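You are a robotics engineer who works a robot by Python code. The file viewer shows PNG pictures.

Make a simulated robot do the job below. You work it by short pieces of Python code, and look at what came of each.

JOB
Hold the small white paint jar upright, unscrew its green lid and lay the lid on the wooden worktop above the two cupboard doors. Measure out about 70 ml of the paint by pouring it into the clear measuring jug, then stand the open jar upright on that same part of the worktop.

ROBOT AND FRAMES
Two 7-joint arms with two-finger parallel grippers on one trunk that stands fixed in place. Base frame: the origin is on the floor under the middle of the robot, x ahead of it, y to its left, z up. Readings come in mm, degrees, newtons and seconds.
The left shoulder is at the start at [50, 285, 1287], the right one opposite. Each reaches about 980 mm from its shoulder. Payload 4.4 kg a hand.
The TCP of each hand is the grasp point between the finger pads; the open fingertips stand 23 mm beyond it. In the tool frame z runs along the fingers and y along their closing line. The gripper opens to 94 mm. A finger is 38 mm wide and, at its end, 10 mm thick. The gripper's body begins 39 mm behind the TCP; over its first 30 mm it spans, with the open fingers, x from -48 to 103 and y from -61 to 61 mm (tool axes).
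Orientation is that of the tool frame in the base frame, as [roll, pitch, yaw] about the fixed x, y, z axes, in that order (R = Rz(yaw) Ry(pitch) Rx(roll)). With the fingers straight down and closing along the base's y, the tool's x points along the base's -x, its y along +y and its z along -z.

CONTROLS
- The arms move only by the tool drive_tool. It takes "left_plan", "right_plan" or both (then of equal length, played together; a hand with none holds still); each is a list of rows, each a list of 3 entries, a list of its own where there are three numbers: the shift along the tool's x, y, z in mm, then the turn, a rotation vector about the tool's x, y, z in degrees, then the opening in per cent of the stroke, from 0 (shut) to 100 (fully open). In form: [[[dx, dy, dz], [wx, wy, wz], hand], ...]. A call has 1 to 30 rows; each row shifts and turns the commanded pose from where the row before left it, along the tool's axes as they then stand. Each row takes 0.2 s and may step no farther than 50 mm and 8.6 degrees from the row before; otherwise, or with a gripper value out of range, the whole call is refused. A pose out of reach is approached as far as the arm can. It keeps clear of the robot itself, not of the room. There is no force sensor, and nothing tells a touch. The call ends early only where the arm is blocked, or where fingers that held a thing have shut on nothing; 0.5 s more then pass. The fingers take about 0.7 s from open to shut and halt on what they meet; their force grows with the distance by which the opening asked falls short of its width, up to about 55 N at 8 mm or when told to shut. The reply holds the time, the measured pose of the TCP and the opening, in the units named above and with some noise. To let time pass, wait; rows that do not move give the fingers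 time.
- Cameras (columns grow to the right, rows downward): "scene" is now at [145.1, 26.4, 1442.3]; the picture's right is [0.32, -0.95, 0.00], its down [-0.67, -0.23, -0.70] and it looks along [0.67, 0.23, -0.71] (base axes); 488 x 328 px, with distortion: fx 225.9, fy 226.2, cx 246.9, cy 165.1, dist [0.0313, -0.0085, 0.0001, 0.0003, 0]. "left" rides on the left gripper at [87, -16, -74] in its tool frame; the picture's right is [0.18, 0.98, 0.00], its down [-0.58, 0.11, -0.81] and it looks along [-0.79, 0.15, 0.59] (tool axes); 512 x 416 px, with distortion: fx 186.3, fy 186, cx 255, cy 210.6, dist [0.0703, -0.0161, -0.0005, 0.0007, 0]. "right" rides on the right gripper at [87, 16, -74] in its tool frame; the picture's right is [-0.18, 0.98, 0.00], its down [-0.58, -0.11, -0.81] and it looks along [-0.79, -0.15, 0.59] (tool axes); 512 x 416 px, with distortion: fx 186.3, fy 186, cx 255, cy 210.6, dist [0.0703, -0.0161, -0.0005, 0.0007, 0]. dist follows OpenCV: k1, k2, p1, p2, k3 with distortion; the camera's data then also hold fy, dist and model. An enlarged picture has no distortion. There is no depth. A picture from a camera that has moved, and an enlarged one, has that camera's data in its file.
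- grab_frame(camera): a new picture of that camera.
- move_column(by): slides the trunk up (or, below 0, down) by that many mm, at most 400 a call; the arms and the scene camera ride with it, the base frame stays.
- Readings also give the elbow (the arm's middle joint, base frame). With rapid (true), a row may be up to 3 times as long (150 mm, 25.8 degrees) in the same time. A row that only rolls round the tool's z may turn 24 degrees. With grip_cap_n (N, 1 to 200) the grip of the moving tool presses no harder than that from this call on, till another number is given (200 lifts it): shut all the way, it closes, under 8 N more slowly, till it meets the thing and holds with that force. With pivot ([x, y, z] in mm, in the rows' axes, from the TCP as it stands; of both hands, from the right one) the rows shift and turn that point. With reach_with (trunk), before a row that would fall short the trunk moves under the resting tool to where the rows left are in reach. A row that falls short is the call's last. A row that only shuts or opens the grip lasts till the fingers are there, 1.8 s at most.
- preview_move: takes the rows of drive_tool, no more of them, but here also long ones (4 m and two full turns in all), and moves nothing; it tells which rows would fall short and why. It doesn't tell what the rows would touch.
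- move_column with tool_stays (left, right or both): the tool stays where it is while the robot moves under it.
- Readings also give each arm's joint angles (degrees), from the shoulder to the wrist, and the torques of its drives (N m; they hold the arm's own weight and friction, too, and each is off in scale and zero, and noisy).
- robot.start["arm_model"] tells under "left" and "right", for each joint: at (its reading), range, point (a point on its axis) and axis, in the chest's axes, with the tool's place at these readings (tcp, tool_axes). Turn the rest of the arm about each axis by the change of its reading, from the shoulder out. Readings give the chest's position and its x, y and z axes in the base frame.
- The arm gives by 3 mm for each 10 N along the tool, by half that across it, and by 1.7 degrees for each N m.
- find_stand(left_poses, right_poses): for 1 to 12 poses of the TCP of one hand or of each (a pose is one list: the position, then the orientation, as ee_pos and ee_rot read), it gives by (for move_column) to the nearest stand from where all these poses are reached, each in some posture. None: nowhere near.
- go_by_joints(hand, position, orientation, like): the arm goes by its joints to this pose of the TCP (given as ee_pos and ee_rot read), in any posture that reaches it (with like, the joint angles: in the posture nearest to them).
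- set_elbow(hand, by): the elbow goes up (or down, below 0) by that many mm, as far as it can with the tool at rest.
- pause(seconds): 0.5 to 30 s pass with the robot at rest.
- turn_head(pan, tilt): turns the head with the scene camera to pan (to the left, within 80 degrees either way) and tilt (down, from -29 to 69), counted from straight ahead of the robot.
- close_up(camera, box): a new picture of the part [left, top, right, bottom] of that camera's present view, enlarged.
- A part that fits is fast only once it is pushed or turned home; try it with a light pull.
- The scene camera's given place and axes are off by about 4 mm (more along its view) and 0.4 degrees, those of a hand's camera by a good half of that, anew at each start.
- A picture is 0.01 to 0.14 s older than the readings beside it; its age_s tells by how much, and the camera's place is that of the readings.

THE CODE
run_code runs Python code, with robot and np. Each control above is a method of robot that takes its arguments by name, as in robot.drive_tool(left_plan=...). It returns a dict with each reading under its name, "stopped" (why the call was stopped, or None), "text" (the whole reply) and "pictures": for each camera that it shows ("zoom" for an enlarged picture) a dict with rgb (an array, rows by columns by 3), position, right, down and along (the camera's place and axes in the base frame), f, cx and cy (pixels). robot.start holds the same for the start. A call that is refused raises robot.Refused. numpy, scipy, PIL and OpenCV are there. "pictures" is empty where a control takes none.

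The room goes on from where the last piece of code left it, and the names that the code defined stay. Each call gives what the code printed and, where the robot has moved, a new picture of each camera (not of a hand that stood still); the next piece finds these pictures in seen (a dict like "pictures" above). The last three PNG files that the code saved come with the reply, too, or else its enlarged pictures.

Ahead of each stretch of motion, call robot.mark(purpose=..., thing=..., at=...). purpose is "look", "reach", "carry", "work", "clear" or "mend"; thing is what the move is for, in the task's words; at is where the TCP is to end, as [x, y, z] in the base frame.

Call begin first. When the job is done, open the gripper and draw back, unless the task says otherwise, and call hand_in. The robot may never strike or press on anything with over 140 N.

Request:
begin()

```text
The code runs in /workdir/runs/start0.
t: 0.0
left_ee_pos: [392.1, 382.9, 1402.4]
left_ee_rot: [-180.0, 0.0, -179.9]
left_finger_gap: 93.9
left_joint angles: [-3.1, 123.1, 30.9, 119.0, 131.6, -94.1, 40.8]
left_joint torques: [8.4, 13.78, 6.97, -9.53, 0.3, -0.06, -0.01]
left_elbow: [80.5, 631.4, 1524.3]
right_ee_pos: [582.1, -89.6, 1348.3]
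right_ee_rot: [-180.0, 0.0, 179.9]
right_finger_gap: 93.7
right_joint angles: [100.2, 23.2, -72.6, 89.8, 100.0, -111.2, 69.8]
right_joint torques: [30.71, -0.52, 7.95, 1.58, -0.02, -0.04, -0.31]
right_elbow: [436.0, -431.9, 1362.8]
trunk travel left (down, up): [-366.0, 198.0]
chest position: [0.0, 0.5, 1288.3]
chest axes: [[1.0, 0.0, 0.0], [0.0, 1.0, 0.0], [0.0, 0.0, 1.0]]
head pan, tilt: [18.7, 45.2]
at 0 s; pictures: scene, right, left
```

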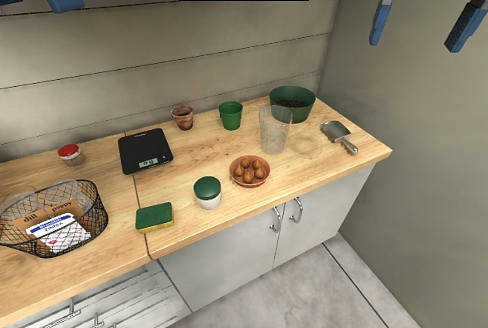

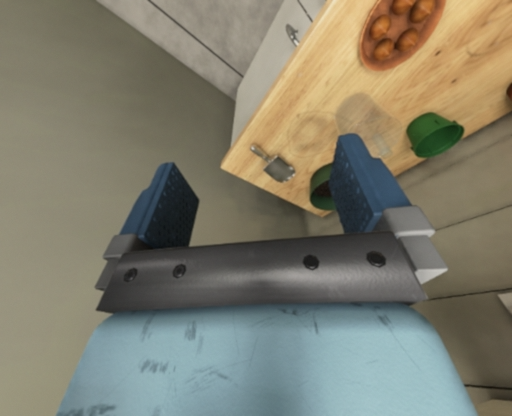

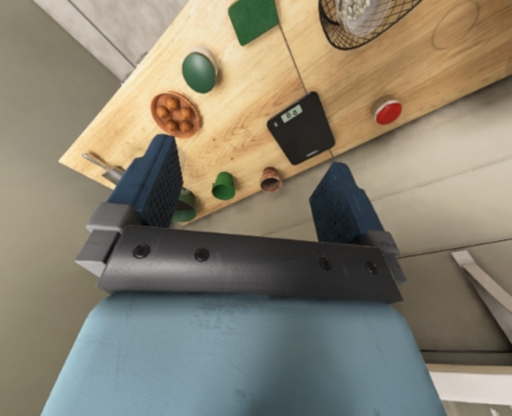

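```python
import json
s=robot.start
print(s.keys())
for k,v in s.items():
    if k not in('pictures','text'): print(k,v)
for c,p in s['pictures'].items():
    print(c,{k:v for k,v in p.items() if k!='rgb'})
from PIL import Image
z1=robot.close_up(camera='scene',box=[180,160,280,227])
z2=robot.close_up(camera='scene',box=[230,90,340,164])
z3=robot.close_up(camera='scene',box=[100,70,400,271])
for z in (z1,z2,z3):
    print({k:v for k,v in z['pictures']['zoom'].items() if k!='rgb'}, z['pictures']['zoom']['rgb'].shape)
```

```text
dict_keys(['stopped', 'text', 't', 'left_ee_pos', 'left_ee_rot', 'left_finger_gap', 'left_joint angles', 'left_joint torques', 'left_elbow', 'right_ee_pos', 'right_ee_rot', 'right_finger_gap', 'right_joint angles', 'right_joint torques', 'right_elbow', 'trunk travel left (down, up)', 'chest position', 'chest axes', 'head pan, tilt', 'pictures', 'arm_model'])
stopped None
t 0.0
left_ee_pos [392.1, 382.9, 1402.4]
left_ee_rot [-180.0, 0.0, -179.9]
left_finger_gap 93.9
left_joint angles [-3.1, 123.1, 30.9, 119.0, 131.6, -94.1, 40.8]
left_joint torques [8.4, 13.78, 6.97, -9.53, 0.3, -0.06, -0.01]
left_elbow [80.5, 631.4, 1524.3]
right_ee_pos [582.1, -89.6, 1348.3]
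right_ee_rot [-180.0, 0.0, 179.9]
right_finger_gap 93.7
right_joint angles [100.2, 23.2, -72.6, 89.8, 100.0, -111.2, 69.8]
right_joint torques [30.71, -0.52, 7.95, 1.58, -0.02, -0.04, -0.31]
right_elbow [436.0, -431.9, 1362.8]
trunk travel left (down, up) [-366.0, 198.0]
chest position [0.0, 0.5, 1288.3]
chest axes [[1.0, 0.0, 0.0], [0.0, 1.0, 0.0], [0.0, 0.0, 1.0]]
head pan, tilt [18.7, 45.2]
arm_model {'left': {'at': [-3.14, 123.07, 30.93, 118.95, 131.58, -94.07, 40.83], 'range': [[-66.0, 170.0], [-23.0, 147.0], [-147.0, 147.0], [2.0, 144.0], [-164.0, 164.0], [-115.0, 115.0], [-172.0, 172.0]], 'point': [[50.0, 209.4, 0.0], [50.0, 285.0, 0.0], [53.8, 390.6, 68.7], [80.2, 631.3, 236.5], [185.9, 560.0, 258.9], [391.4, 382.8, 278.3], [391.5, 382.8, 223.3]], 'axis': [[0.0, -1.0, 0.0], [0.9985, 0.0, -0.0548], [-0.0299, -0.838, -0.5449], [0.4739, 0.4681, -0.7459], [-0.7556, 0.6511, -0.0715], [-0.6528, -0.7575, -0.0003], [-0.0005, 0.0001, 1.0]], 'slides': [False, False, False, False, False, False, False], 'tcp': [391.5, 382.8, 116.3], 'tool_axes': [[-1.0, -0.0013, -0.0005], [-0.0013, 1.0, -0.0001], [0.0005, -0.0001, -1.0]]}, 'right': {'at': [100.24, 23.23, -72.65, 89.75, 99.99, -111.16, 69.84], 'range': [[-66.0, 170.0], [-23.0, 147.0], [-147.0, 147.0], [2.0, 144.0], [-164.0, 164.0], [-115.0, 115.0], [-172.0, 172.0]], 'point': [[50.0, -209.4, 0.0], [50.0, -285.0, 0.0], [163.9, -334.7, 20.6], [436.2, -433.1, 75.8], [495.4, -329.0, 125.2], [582.8, -90.9, 223.5], [582.8, -90.9, 168.5]], 'axis': [[0.0, -1.0, 0.0], [0.1777, 0.0, -0.9841], [0.9043, -0.3945, 0.1633], [-0.2854, -0.2741, 0.9184], [0.3214, 0.8754, 0.3611], [0.9387, -0.3446, -0.0001], [-0.0001, 0.0001, -1.0]], 'slides': [False, False, False, False, False, False, False], 'tcp': [582.8, -90.9, 61.5], 'tool_axes': [[-1.0, 0.0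, 0.0001], [0.0, 1.0, 0.0001], [-0.0001, 0.0001, -1.0]]}}
scene {'position': array([ 145.1,   26.4, 1442.3]), 'right': array([ 0.3214, -0.9469,  0.    ]), 'down': array([-0.6716, -0.228 , -0.705 ]), 'along': array([ 0.6676,  0.2266, -0.7092]), 'f': 225.9, 'cx': 246.9, 'cy': 165.1, 'fy': 226.2, 'dist': array([ 0.0313, -0.0085,  0.0001,  0.0003,  0.    ]), 'model': 'radial', 'age_s': 0.105}
right {'position': array([ 494.6,  -74.2, 1421.8]), 'right': array([ 1.830e-01,  9.831e-01, -5.000e-04]), 'down': array([ 0.5821, -0.108 ,  0.8059]), 'along': array([ 0.7922, -0.1478, -0.5921]), 'f': 186.3, 'cx': 255.0, 'cy': 210.6, 'fy': 186.0, 'dist': array([ 0.0703, -0.0161, -0.0005,  0.0007,  0.    ]), 'model': 'radial', 'age_s': 0.127}
left {'position': array([ 305.6,  366.4, 1475.9]), 'right': array([-1.839e-01,  9.830e-01, -2.000e-04]), 'down': array([0.5802, 0.1087, 0.8071]), 'along': array([ 0.7934,  0.1484, -0.5904]), 'f': 186.3, 'cx': 255.0, 'cy': 210.6, 'fy': 186.0, 'dist': array([ 0.0703, -0.0161, -0.0005,  0.0007,  0.    ]), 'model': 'radial', 'age_s': 0.13}
{'position': array([ 145.1,   26.4, 1442.3]), 'right': array([ 0.3214, -0.9469,  0.    ]), 'down': array([-0.6716, -0.228 , -0.705 ]), 'along': array([ 0.6676,  0.2266, -0.7092]), 'f': 1104.6, 'cx': 326.0, 'cy': 25.3, 'age_s': 0.105} (327, 488, 3)
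{'position': array([ 145.1,   26.4, 1442.3]), 'right': array([ 0.3214, -0.9469,  0.    ]), 'down': array([-0.6716, -0.228 , -0.705 ]), 'along': array([ 0.6676,  0.2266, -0.7092]), 'f': 1004.9, 'cx': 75.6, 'cy': 332.4, 'age_s': 0.105} (327, 488, 3)
{'position': array([ 145.1,   26.4, 1442.3]), 'right': array([ 0.3214, -0.9469,  0.    ]), 'down': array([-0.6716, -0.228 , -0.705 ]), 'along': array([ 0.6676,  0.2266, -0.7092]), 'f': 370.7, 'cx': 239.2, 'cy': 155.0, 'age_s': 0.105} (327, 488, 3)
at 0 s; pictures: 002_zoom.png, 003_zoom.png, 004_zoom.png
```

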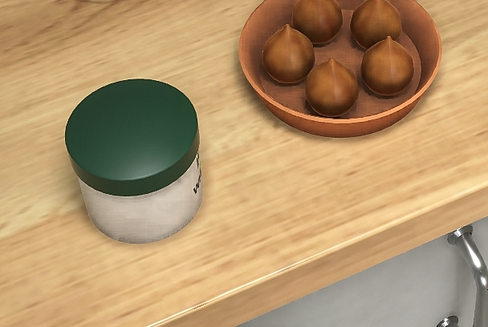

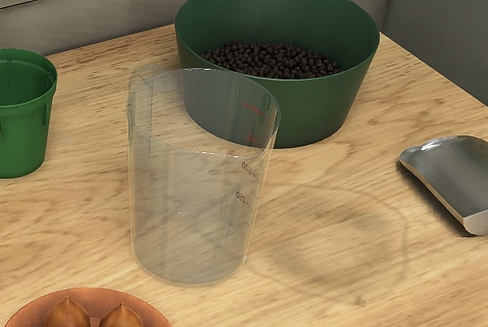

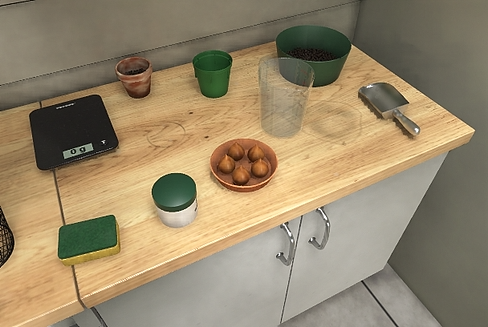

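```python
import cv2
from scipy.spatial.transform import Rotation as Rot
from scipy.optimize import least_squares
def ray(p,u,v):
    if p.get('dist') is not None:
        K=np.array([[p['f'],0,p['cx']],[0,p.get('fy',p['f']),p['cy']],[0,0,1]])
        x,y=cv2.undistortPoints(np.array([[[u,v]]],float),K,np.array(p['dist']))[0,0]
    else:
        x=(u-p['cx'])/p['f'];y=(v-p['cy'])/p.get('fy',p['f'])
    d=x*np.array(p['right'])+y*np.array(p['down'])+np.array(p['along'])
    return np.array(p['position'],float),d/np.linalg.norm(d)
def proj(p,X):
    X=np.atleast_2d(np.array(X,float))-np.array(p['position'])
    c=np.stack([X@np.array(p['right']),X@np.array(p['down']),X@np.array(p['along'])],1)
    if p.get('dist') is not None:
        K=np.array([[p['f'],0,p['cx']],[0,p.get('fy',p['f']),p['cy']],[0,0,1]])
        return cv2.projectPoints(c,np.zeros(3),np.zeros(3),K,np.array(p['dist']))[0][:,0]
    return np.stack([p['cx']+p['f']*c[:,0]/c[:,2],p['cy']+p.get('fy',p['f'])*c[:,1]/c[:,2]],1)
def tri(*obs):
    A=np.zeros((3,3));b=np.zeros(3);rs=[]
    for p,u,v in obs:
        o,d=ray(p,u,v);M=np.eye(3)-np.outer(d,d);A+=M;b+=M@o;rs.append((o,M))
    X=np.linalg.solve(A,b)
    return X,[float(np.linalg.norm(M@(X-o))) for o,M in rs]
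def onz(p,u,v,z):
    o,d=ray(p,u,v);return o+d*(z-o[2])/d[2]
def zoom(cam,box):
    return robot.close_up(camera=cam,box=[int(round(b)) for b in box])['pictures']['zoom']
def save(p,name,sc=2):
    a=p['rgb'] if isinstance(p,dict) else p
    im=Image.fromarray(np.array(a).astype(np.uint8))
    im.resize((int(im.width*sc),int(im.height*sc)),Image.LANCZOS).save(name)
np.set_printoptions(precision=2,suppress=True)
P0=robot.start['pictures']
zjS=zoom('scene',[168,166,250,221])
zjL=zoom('left',[160,35,246,105])
zgS=zoom('scene',[235,102,317,157])
save(zjS,'a.png');save(zjL,'b.png');save(zgS,'c.png')
```

```text
at 0 s; pictures: a.png, b.png, c.png
```

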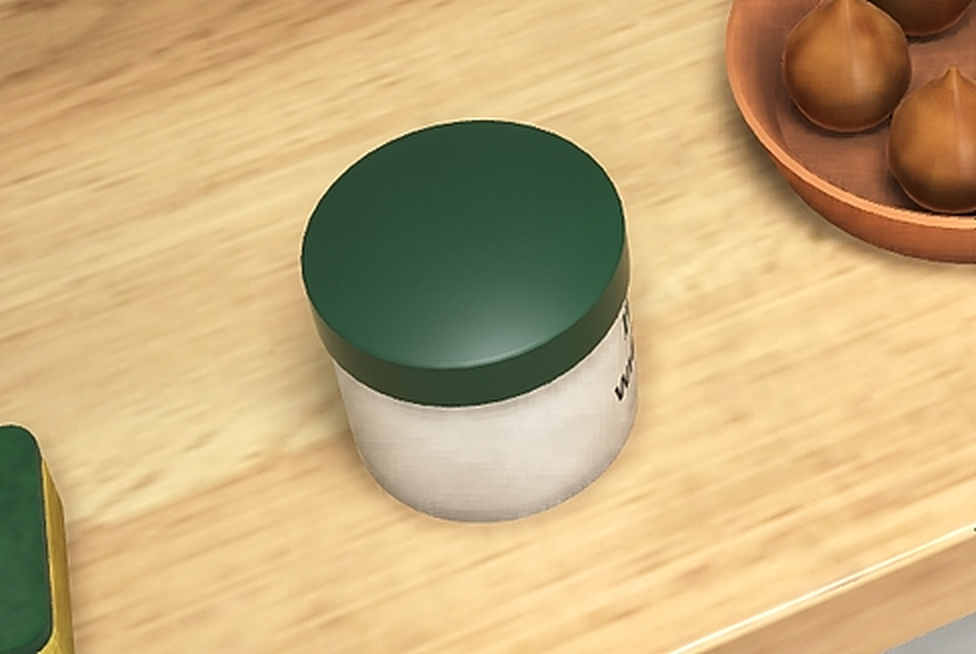

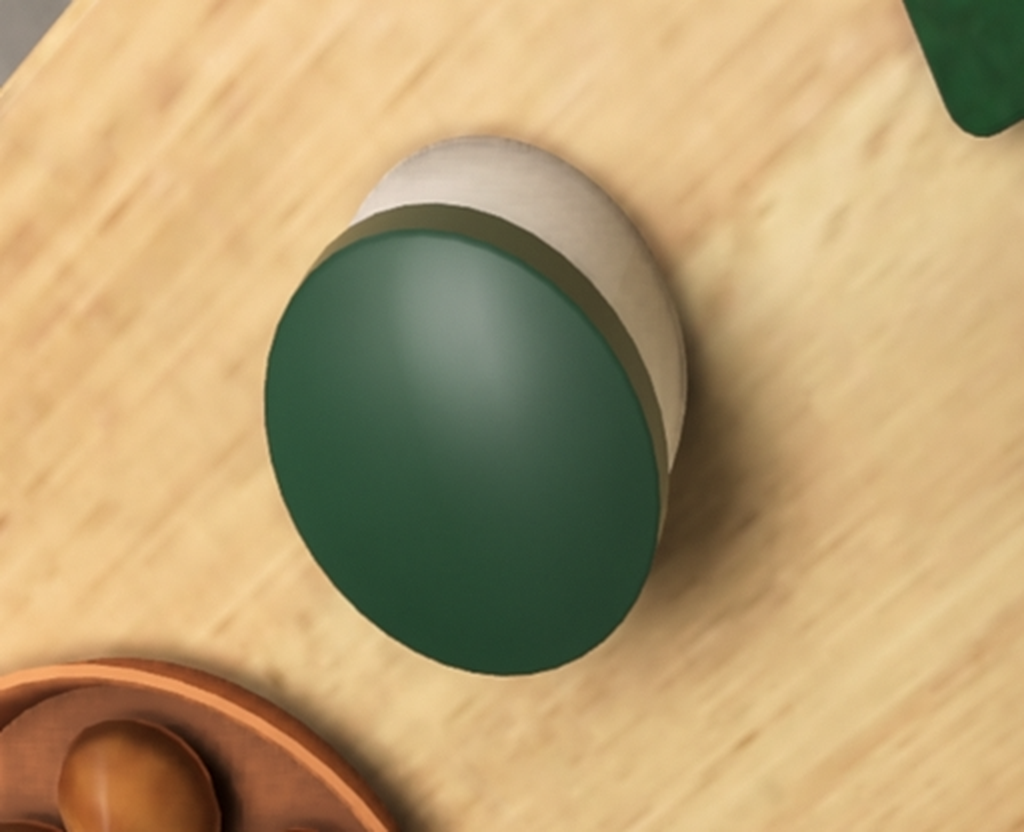

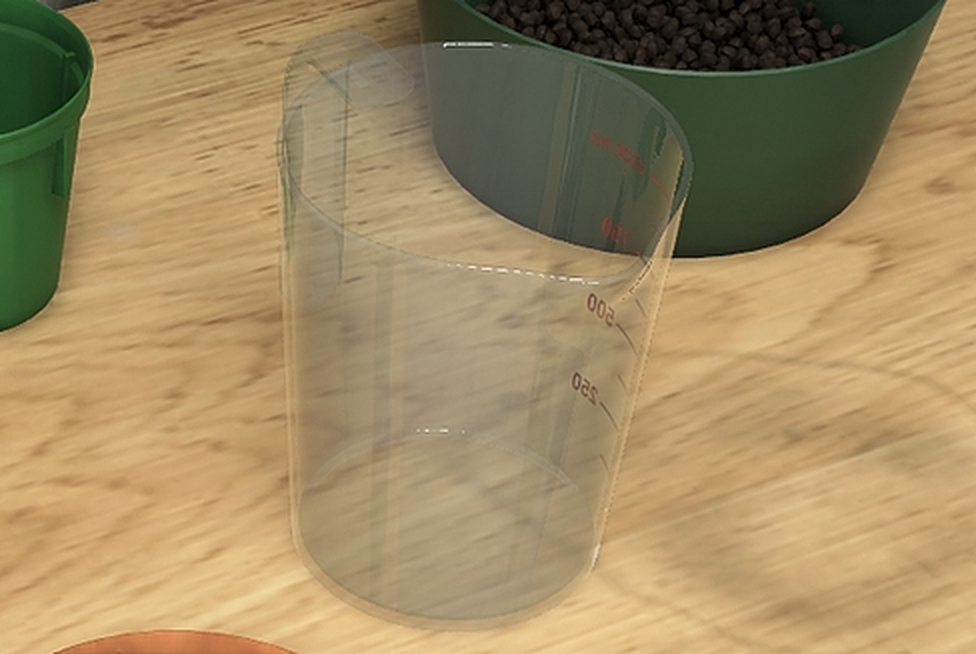

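```python
zgR=zoom('right',[322,85,410,160])
zgR2=zoom('right',[220,0,512,237])
zgL2=zoom('left',[50,0,350,244])
save(zgR,'a.png');save(zgR2,'b.png');save(zgL2,'c.png')
print(tri((zjS,464/2,245/2),(zjL,462/2,452/2)))
```

```text
(array([504.72, 267.8 , 936.93]), [2.859845093231213, 2.859845093231174])
at 0 s; pictures: a.png, b.png, c.png
```

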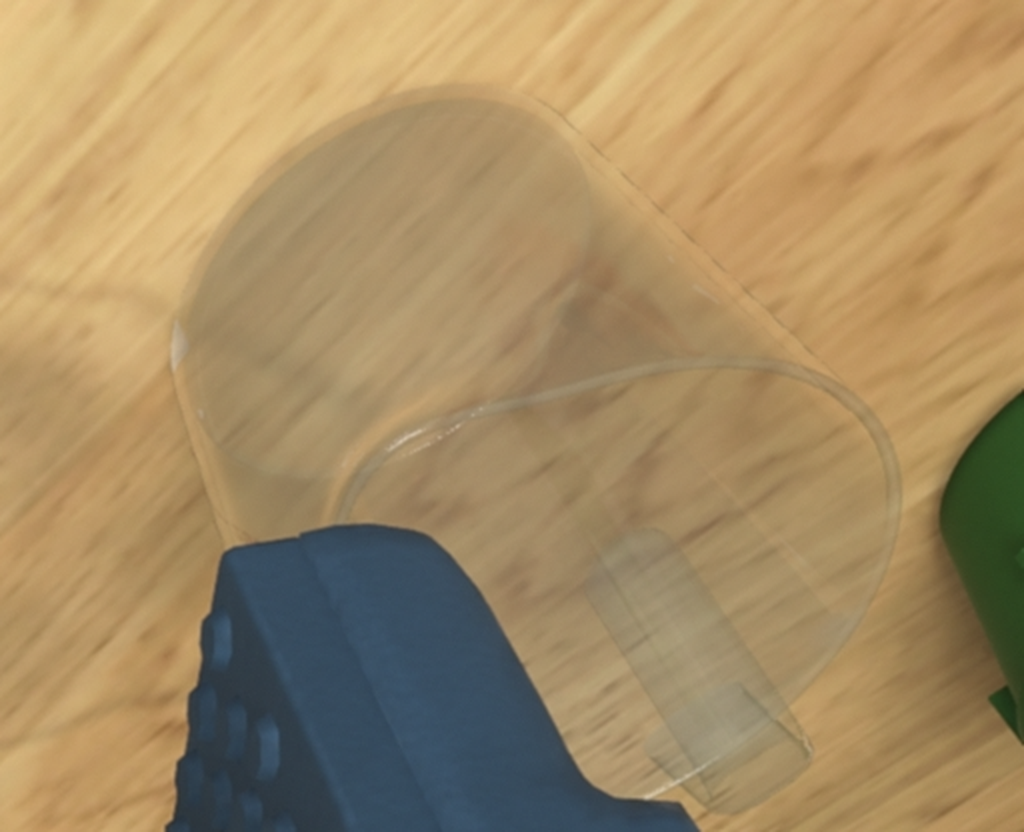

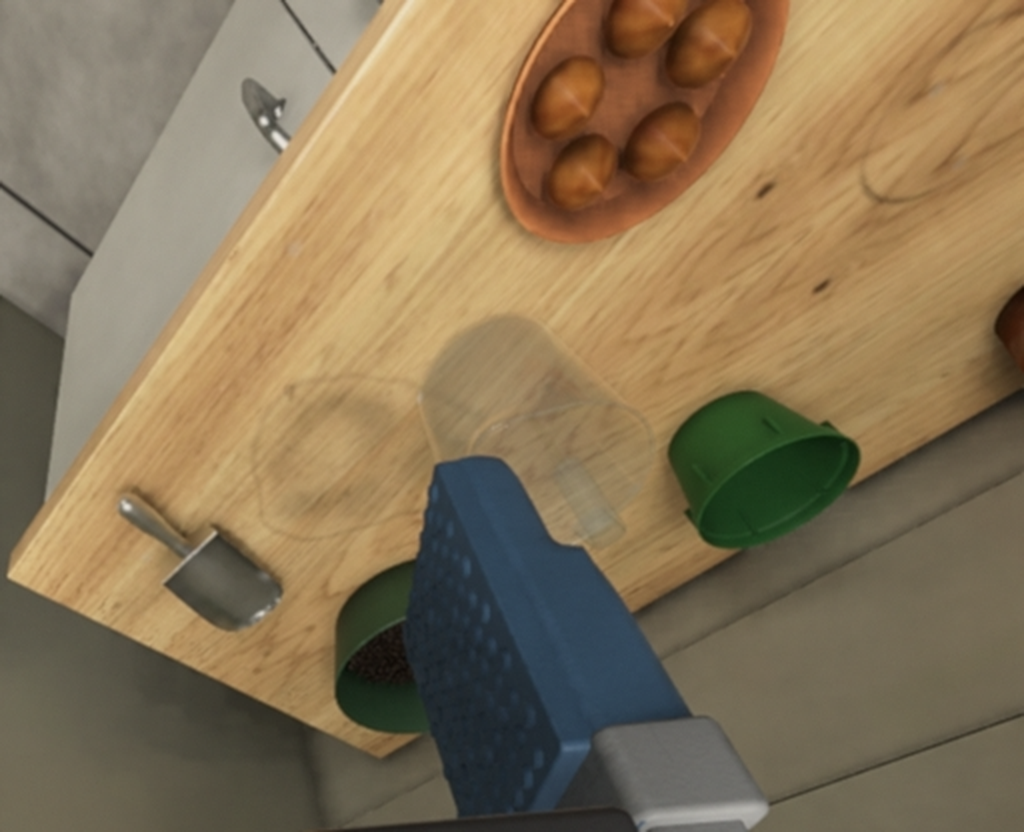

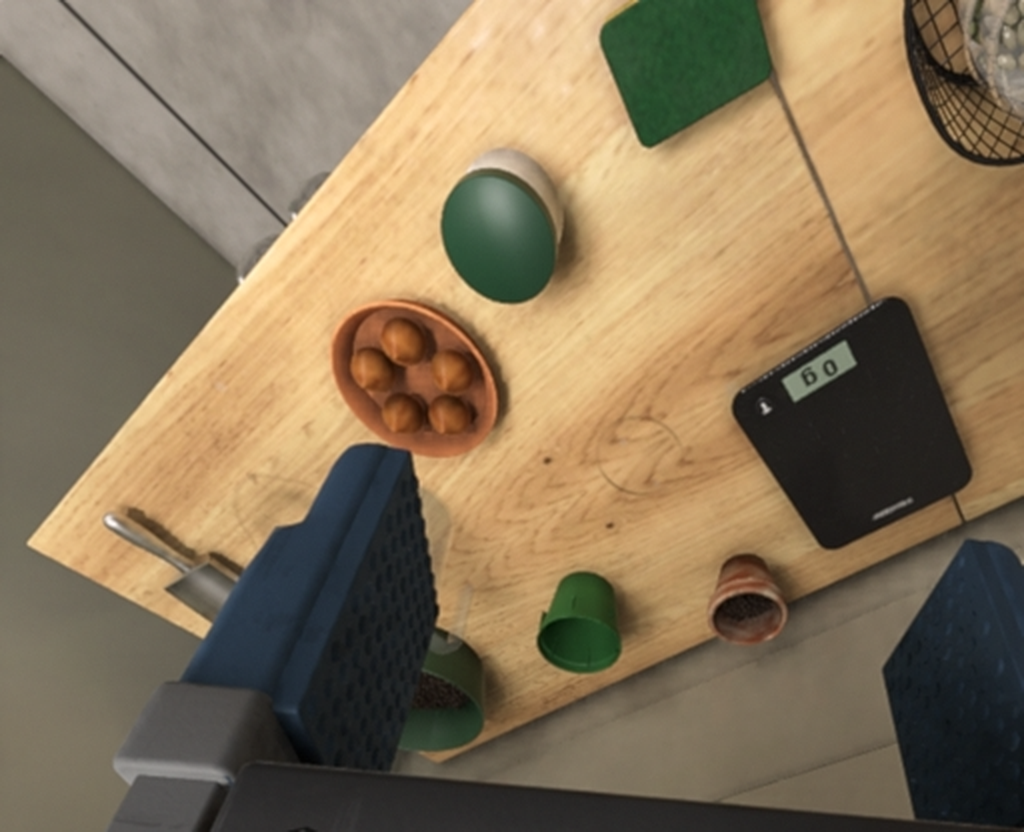

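```python
Z3=z3['pictures']['zoom']
def h(u,v): return ((u+.5)/2-.5,(v+.5)/2-.5)
for n,r,l in [('k1',(765,189),(547,460)),('k2',(821,287),(609,525)),('corner',(8,577),(27,543)),('far',(383,757),(440,762))]:
    print(n,tri((zgR2,*h(*r)),(zgL2,*h(*l))))
print(tri((zgR2,*h(8,577)),(zgL2,*h(27,543)),(Z3,475,130)))
zk=zoom('scene',[170,110,270,177])
zc=zoom('scene',[300,100,400,167])
zs=zoom('scene',[100,170,230,270])
save(zk,'a.png');save(zc,'b.png');save(zs,'c.png')
```

```text
k1 (array([714.27, 294.66, 879.74]), [0.40021122741766973, 0.4002112274176721])
k2 (array([783.07, 362.74, 880.5 ]), [0.28973854725201176, 0.2897385472520265])
corner (array([ 935.06, -288.3 ,  874.3 ]), [0.08508573734100952, 0.08508573734089381])
far (array([1335.83,  120.74,  877.51]), [0.4613690669853478, 0.4613690669853314])
(array([ 933.26, -285.67,  875.43]), [2.0440156414185253, 0.9607107434771417, 2.9497155278381837])
at 0 s; pictures: a.png, b.png, c.png
```

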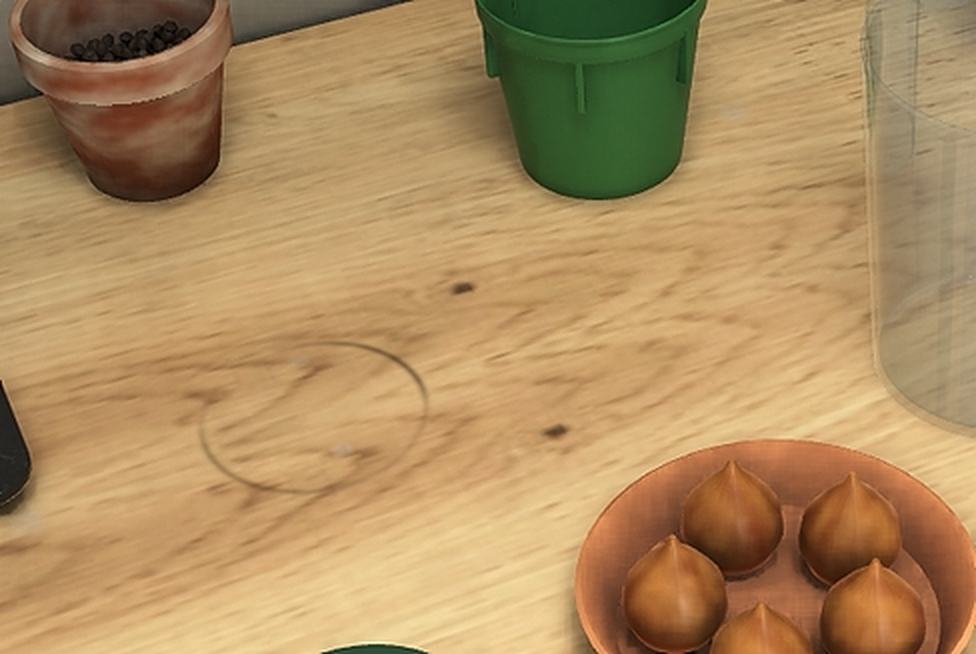

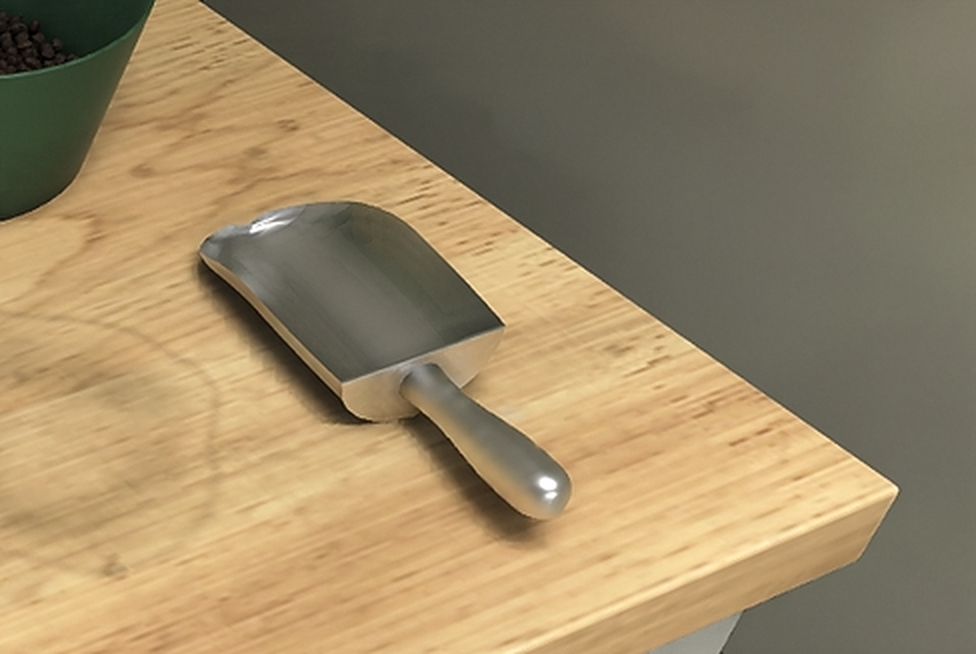

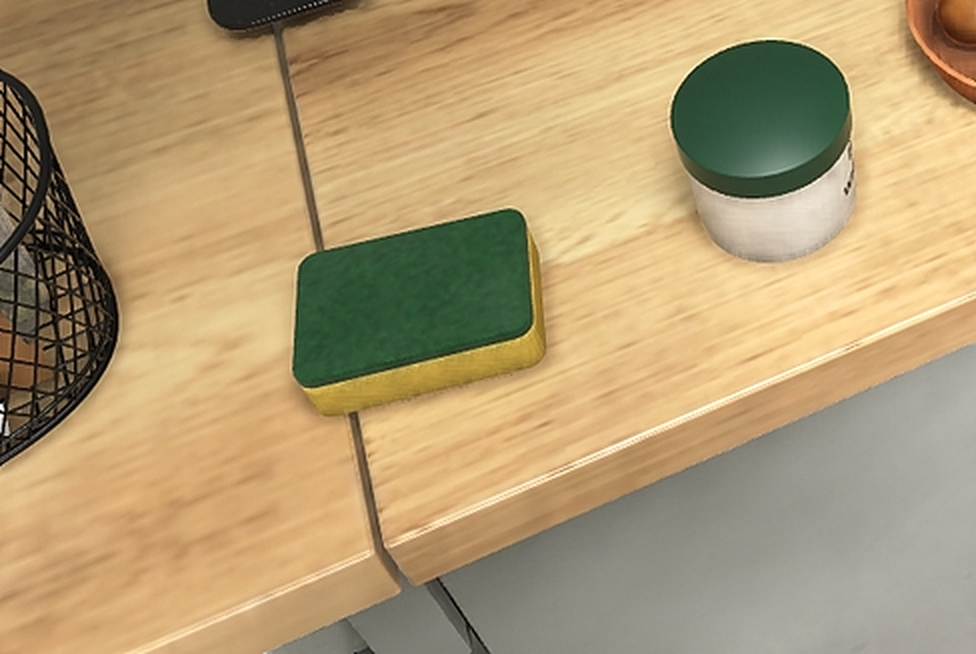

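```python
print(tri((zgR2,*h(765,189)),(zgL2,*h(547,460)),(zk,*h(555,431))))
print(tri((zgR2,*h(821,287)),(zgL2,*h(609,525)),(zk,*h(462,288))))
print(tri((zgR2,*h(8,577)),(zgL2,*h(27,543)),(zc,*h(898,488))))
for p,u,v in [(zk,555,431),(zk,462,288),(zc,898,488),(zs,385,547),(zs,975,297),(zs,280,27)]:
    print(onz(p,*h(u,v),878))
def topdown(p,z,x0=200,x1=1400,y0=-400,y1=800,res=1.25,grid=100):
    xs=np.arange(x1,x0,-res);ys=np.arange(y1,y0,-res)
    X,Y=np.meshgrid(xs,ys,indexing='ij')
    uv=proj(p,np.stack([X.ravel(),Y.ravel(),np.full(X.size,z)],1)).astype(np.float32)
    im=cv2.remap(np.ascontiguousarray(p['rgb']).astype(np.uint8),uv[:,0].reshape(X.shape),uv[:,1].reshape(X.shape),cv2.INTER_CUBIC)
    if grid:
        for x in range(int(np.ceil(x0/grid))*grid,int(x1),grid):
            r=int((x1-x)/res);cv2.line(im,(0,r),(im.shape[1],r),(0,120,255),1);cv2.putText(im,str(x),(2,r-2),0,0.4,(255,255,255))
        for y in range(int(np.ceil(y0/grid))*grid,int(y1),grid):
            c=int((y1-y)/res);cv2.line(im,(c,0),(c,im.shape[0]),(0,120,255),1);cv2.putText(im,str(y),(c+2,12),0,0.4,(255,255,255))
    return im
save(topdown(P0['scene'],878),'a.png',1);save(topdown(P0['left'],878),'b.png',1);save(topdown(P0['right'],878),'c.png',1)
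```

```text
(array([714.39, 296.17, 875.64]), [1.2309819406601108, 3.1333709737647606, 3.908327911006562])
(array([783.49, 364.95, 875.79]), [2.2729712280092778, 3.278079506211001, 4.795870072943115])
(array([ 933.54, -285.92,  874.93]), [2.004210181543942, 1.162198919771539, 3.1042932291137806])
[706.82 295.13 878.  ]
[774.34 363.54 878.  ]
[ 926.61 -280.75  878.  ]
[299.67 338.33 878.  ]
[477.3  161.38 878.  ]
[513.26 554.35 878.  ]
at 0 s; pictures: a.png, b.png, c.png
```

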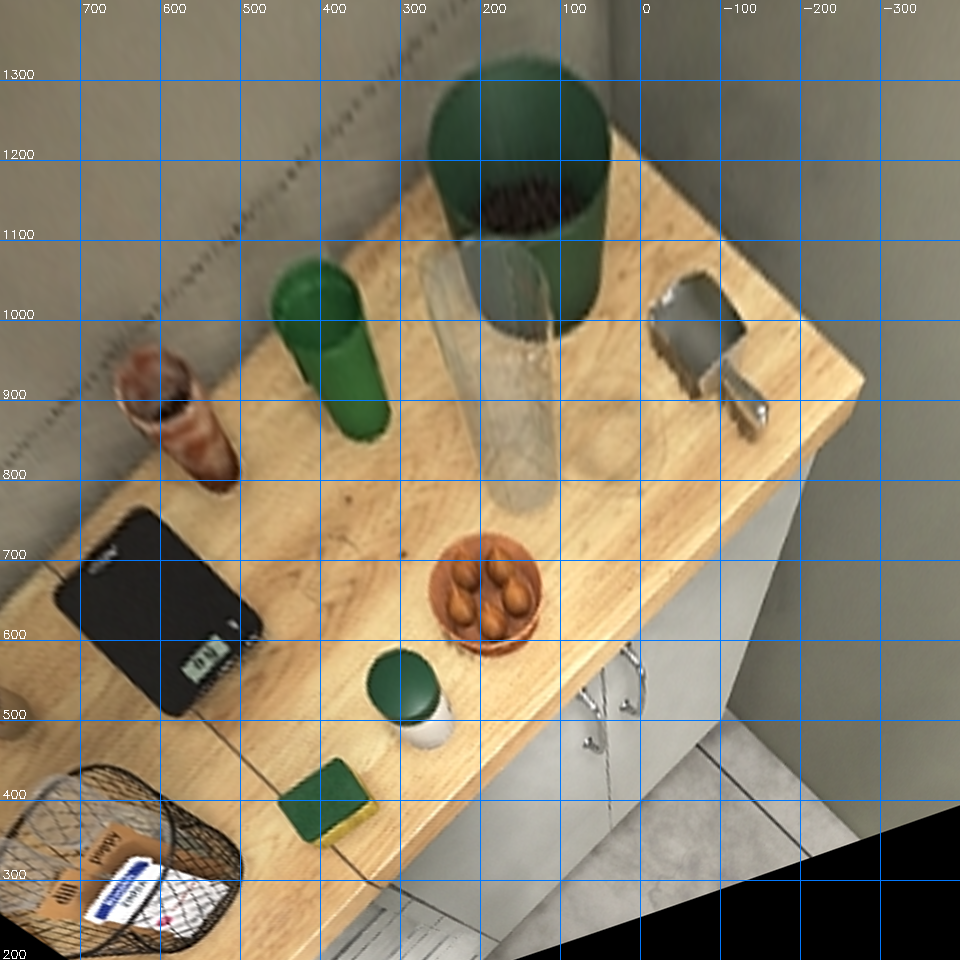

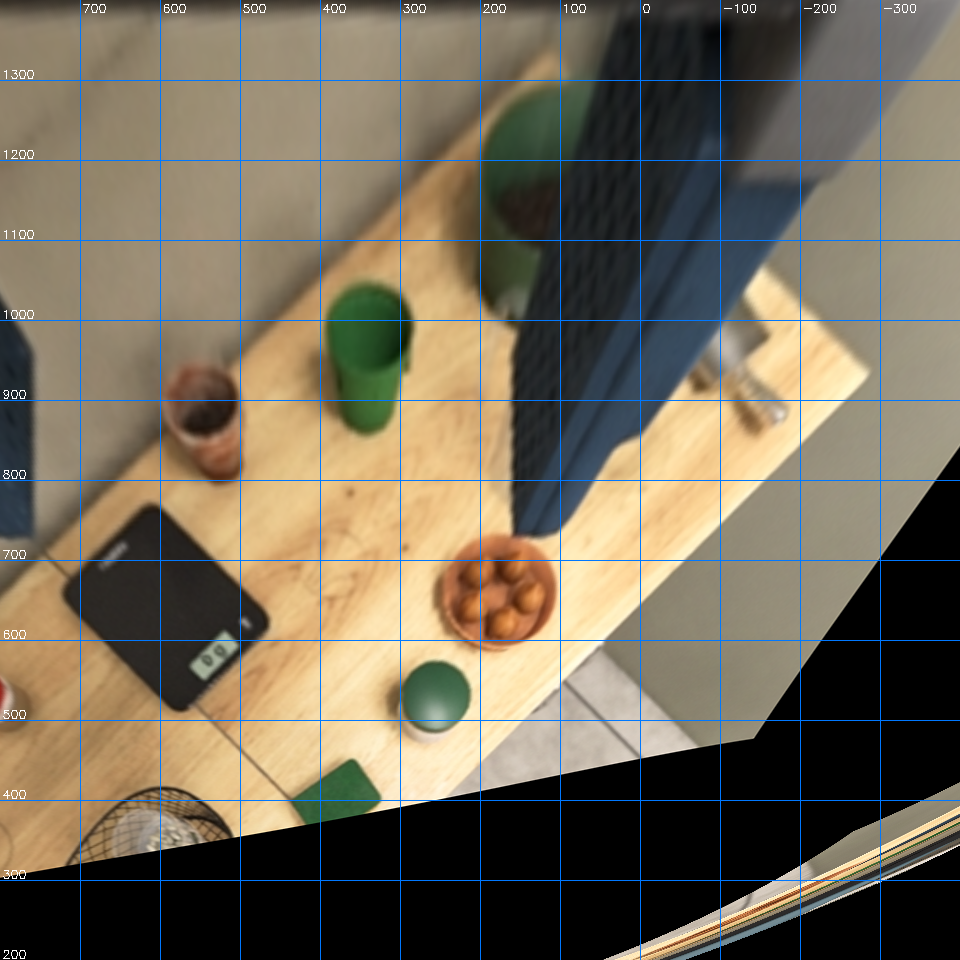

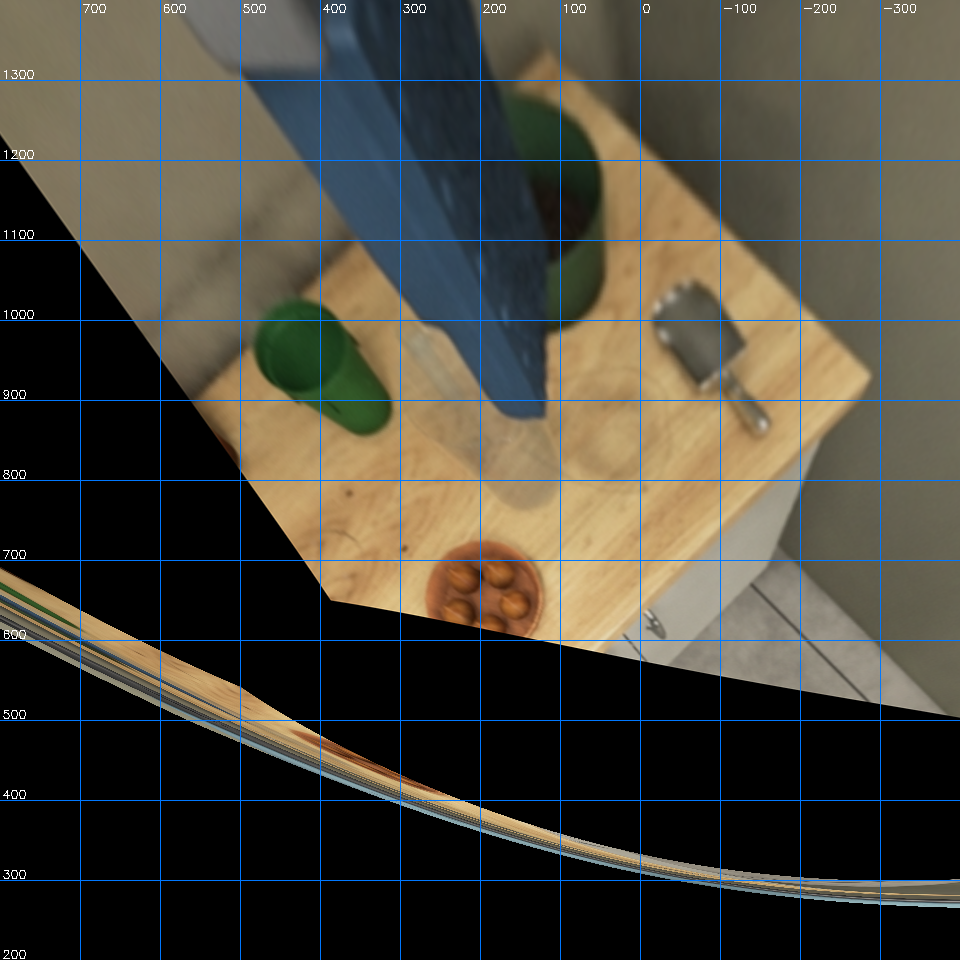

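```python
zjS2=zoom('scene',[168,166,250,221]); zgS2=zoom('scene',[235,102,317,157])
zdS=zoom('scene',[210,145,292,200])
robot.mark(purpose='look',thing='the hands and the room above the worktop')
r=robot.turn_head(pan=18.7,tilt=8)
print(r['text'])
S1=robot.grab_frame(camera='scene')['pictures']['scene']
save(S1,'a.png',2)
print({k:v for k,v in S1.items() if k!='rgb'})
```

```text
t: 1.4
left_ee_pos: [392.1, 382.9, 1402.4]
left_ee_rot: [-180.0, 0.0, -179.9]
left_finger_gap: 93.9
left_joint angles: [-3.1, 123.1, 30.9, 119.0, 131.6, -94.1, 40.8]
left_joint torques: [8.52, 14.48, 8.06, -8.79, 0.37, -0.08, -0.07]
left_elbow: [80.5, 631.4, 1524.3]
right_ee_pos: [582.1, -89.6, 1348.3]
right_ee_rot: [-180.0, 0.0, 179.9]
right_finger_gap: 93.7
right_joint angles: [100.2, 23.2, -72.6, 89.8, 100.0, -111.2, 69.8]
right_joint torques: [30.38, -0.49, 7.81, 1.3, -0.02, -0.07, -0.33]
right_elbow: [436.0, -431.9, 1362.8]
trunk travel left (down, up): [-366.0, 198.0]
chest position: [0.0, 0.5, 1288.3]
chest axes: [[1.0, 0.0, 0.0], [0.0, 1.0, 0.0], [0.0, 0.0, 1.0]]
head pan, tilt: [18.7, 8.0]
{'position': array([ 156.2,   30.2, 1501.5]), 'right': array([ 0.32, -0.95,  0.  ]), 'down': array([-0.13, -0.04, -0.99]), 'along': array([ 0.94,  0.32, -0.14]), 'f': 225.9, 'cx': 246.9, 'cy': 165.1, 'fy': 226.2, 'dist': array([ 0.03, -0.01,  0.  ,  0.  ,  0.  ]), 'model': 'radial', 'age_s': 0.108}
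at 1 s; pictures: scene, a.png
```

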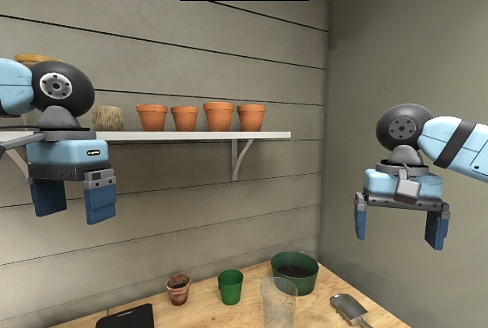

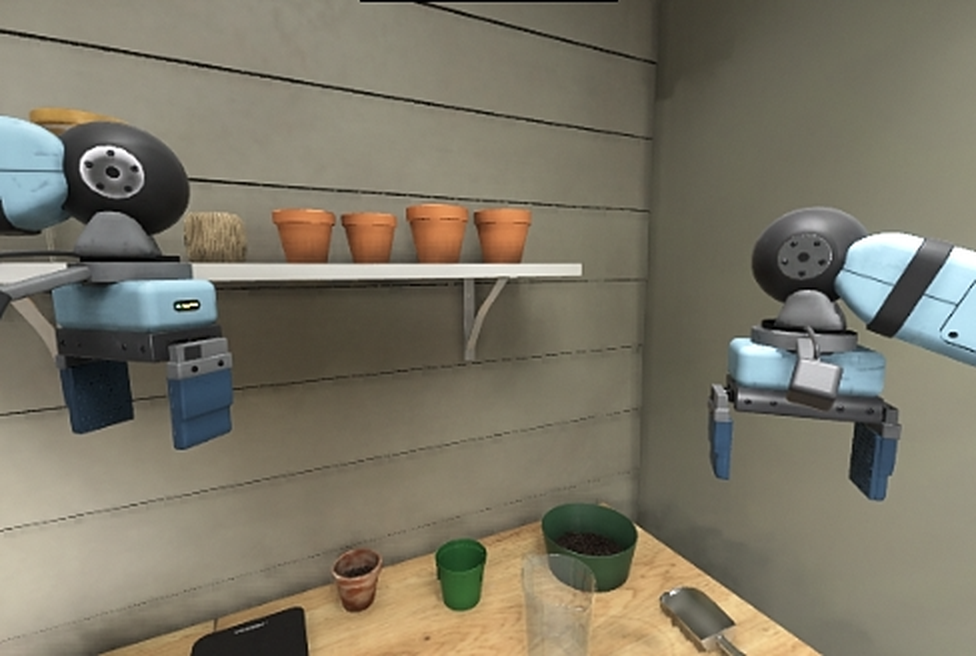

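```python
gL=zoom('scene',[0,115,170,230])
gR=zoom('scene',[325,150,480,255])
zgS3=zoom('scene',[240,272,322,327])
save(gL,'a.png',2.5);save(gR,'b.png',2.5);save(zgS3,'c.png',2)
for g in (gL,gR): print({k:v for k,v in g.items() if k!='rgb'},g['rgb'].shape)
```

```text
{'position': array([ 156.2,   30.2, 1501.5]), 'right': array([ 0.32, -0.95,  0.  ]), 'down': array([-0.13, -0.04, -0.99]), 'along': array([ 0.94,  0.32, -0.14]), 'f': 647.3, 'cx': 693.1, 'cy': 142.7, 'age_s': 0.108} (327, 488, 3)
{'position': array([ 156.2,   30.2, 1501.5]), 'right': array([ 0.32, -0.95,  0.  ]), 'down': array([-0.13, -0.04, -0.99]), 'along': array([ 0.94,  0.32, -0.14]), 'f': 710.6, 'cx': -235.9, 'cy': 47.3, 'age_s': 0.108} (327, 488, 3)
at 1 s; pictures: a.png, b.png, c.png
```

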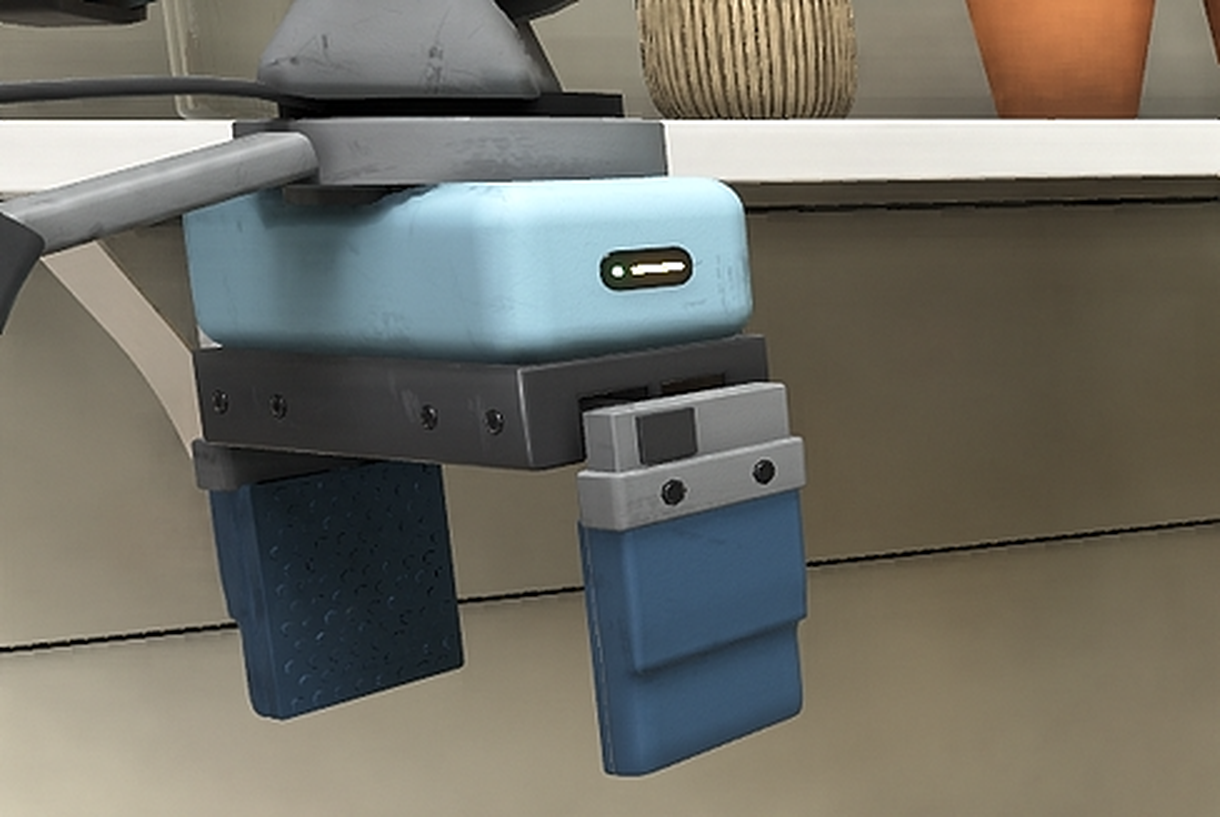

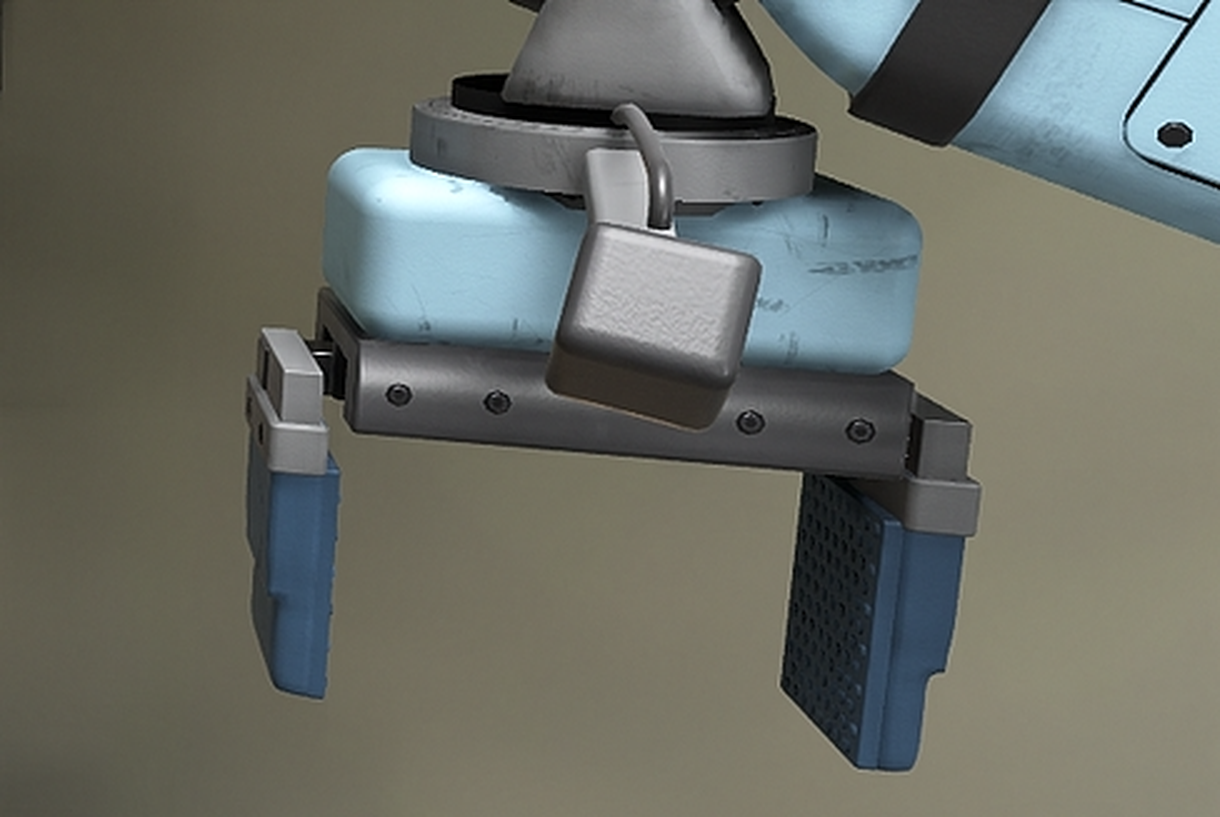

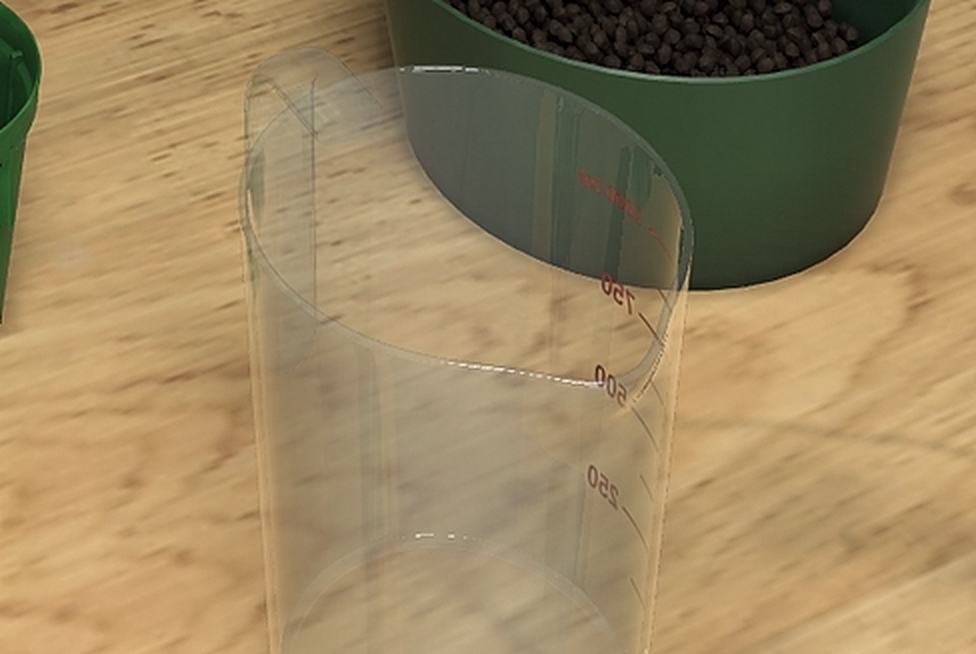

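```python
def Rm(rpy): return Rot.from_euler('xyz',rpy,degrees=True).as_matrix()
def pose(r,hand): return np.array(r[hand+'_ee_pos'],float),Rm(r[hand+'_ee_rot'])
pL,RL=pose(r,'left');pR,RR=pose(r,'right')
def hs(u,v,s): return ((u+.5)/s-.5,(v+.5)/s-.5)
def ontool(p,u,v,pos,R,ax,val):
    o,d=ray(p,u,v);o=R.T@(o-pos);d=R.T@d
    return o+d*(val-o[ax])/d[ax]
print('left near finger, outer y=-57/-61')
for uv,y in [((640,775),-57),((801,712),-57),((622,528),-63),((804,487),-63),((615,412),-61),((785,383),-61)]:
    print(uv,ontool(gL,*hs(*uv,2.5),pL,RL,1,y))
print('far finger y=47')
for uv in [(282,718),(463,665)]: print(uv,ontool(gL,*hs(*uv,2.5),pL,RL,1,47))
print('rail')
for y in (-45,-48,-50):
  for uv in [(533,468),(520,367),(763,335)]: print(uv,ontool(gL,*hs(*uv,2.5),pL,RL,1,y))
  for uv in [(203,440),(193,350)]: print(uv,ontool(gL,*hs(*uv,2.5),pL,RL,1,-y))
print('right')
for uv,y in [((325,698),47),((858,768),-47),((781,683),-47)]: print(uv,ontool(gR,*hs(*uv,2.5),pR,RR,1,y))
for uv in [(354,432),(360,340),(908,478),(912,380)]: print(uv,ontool(gR,*hs(*uv,2.5),pR,RR,0,28))
for uv in [(412,105),(412,160),(816,130),(812,190)]: print(uv,ontool(gR,*hs(*uv,2.5),pR,RR,0,0))
```

```text
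left near finger, outer y=-57/-61
(640, 775) [ 21.52 -57.    24.05]
(801, 712) [-14.59 -57.    24.06]
(622, 528) [ 24.71 -63.   -26.04]
(804, 487) [-14.59 -63.   -25.52]
(615, 412) [ 22.43 -61.   -47.41]
(785, 383) [-13.84 -61.   -47.48]
far finger y=47
(282, 718) [21.69 47.   24.98]
(463, 665) [-14.85  47.    24.99]
rail
(533, 468) [ 27.27 -45.   -36.7 ]
(520, 367) [ 27.7  -45.   -55.83]
(763, 335) [-23.21 -45.   -55.71]
(203, 440) [ 29.99  45.   -36.98]
(193, 350) [ 29.66  45.   -55.35]
(533, 468) [ 29.32 -48.   -37.31]
(520, 367) [ 29.74 -48.   -56.25]
(763, 335) [-20.67 -48.   -56.13]
(203, 440) [ 28.43  48.   -36.51]
(193, 350) [ 28.1   48.   -55.02]
(533, 468) [ 30.68 -50.   -37.71]
(520, 367) [ 31.1  -50.   -56.53]
(763, 335) [-18.98 -50.   -56.42]
(203, 440) [ 27.4   50.   -36.19]
(193, 350) [ 27.06  50.   -54.8 ]
right
(325, 698) [ 5.16 47.   29.98]
(858, 768) [ 16.56 -47.    24.7 ]
(781, 683) [-22.1  -47.    24.25]
(354, 432) [ 28.    49.27 -38.31]
(360, 340) [ 28.    49.46 -57.81]
(908, 478) [ 28.   -44.7  -39.14]
(912, 380) [ 28.   -43.49 -58.16]
(412, 105) [   0.     38.06 -103.38]
(412, 160) [  0.    37.24 -91.49]
(816, 130) [   0.    -34.23 -101.39]
(812, 190) [  0.   -34.68 -89.15]
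at 1 s; pictures: none, as the robot has not moved
```

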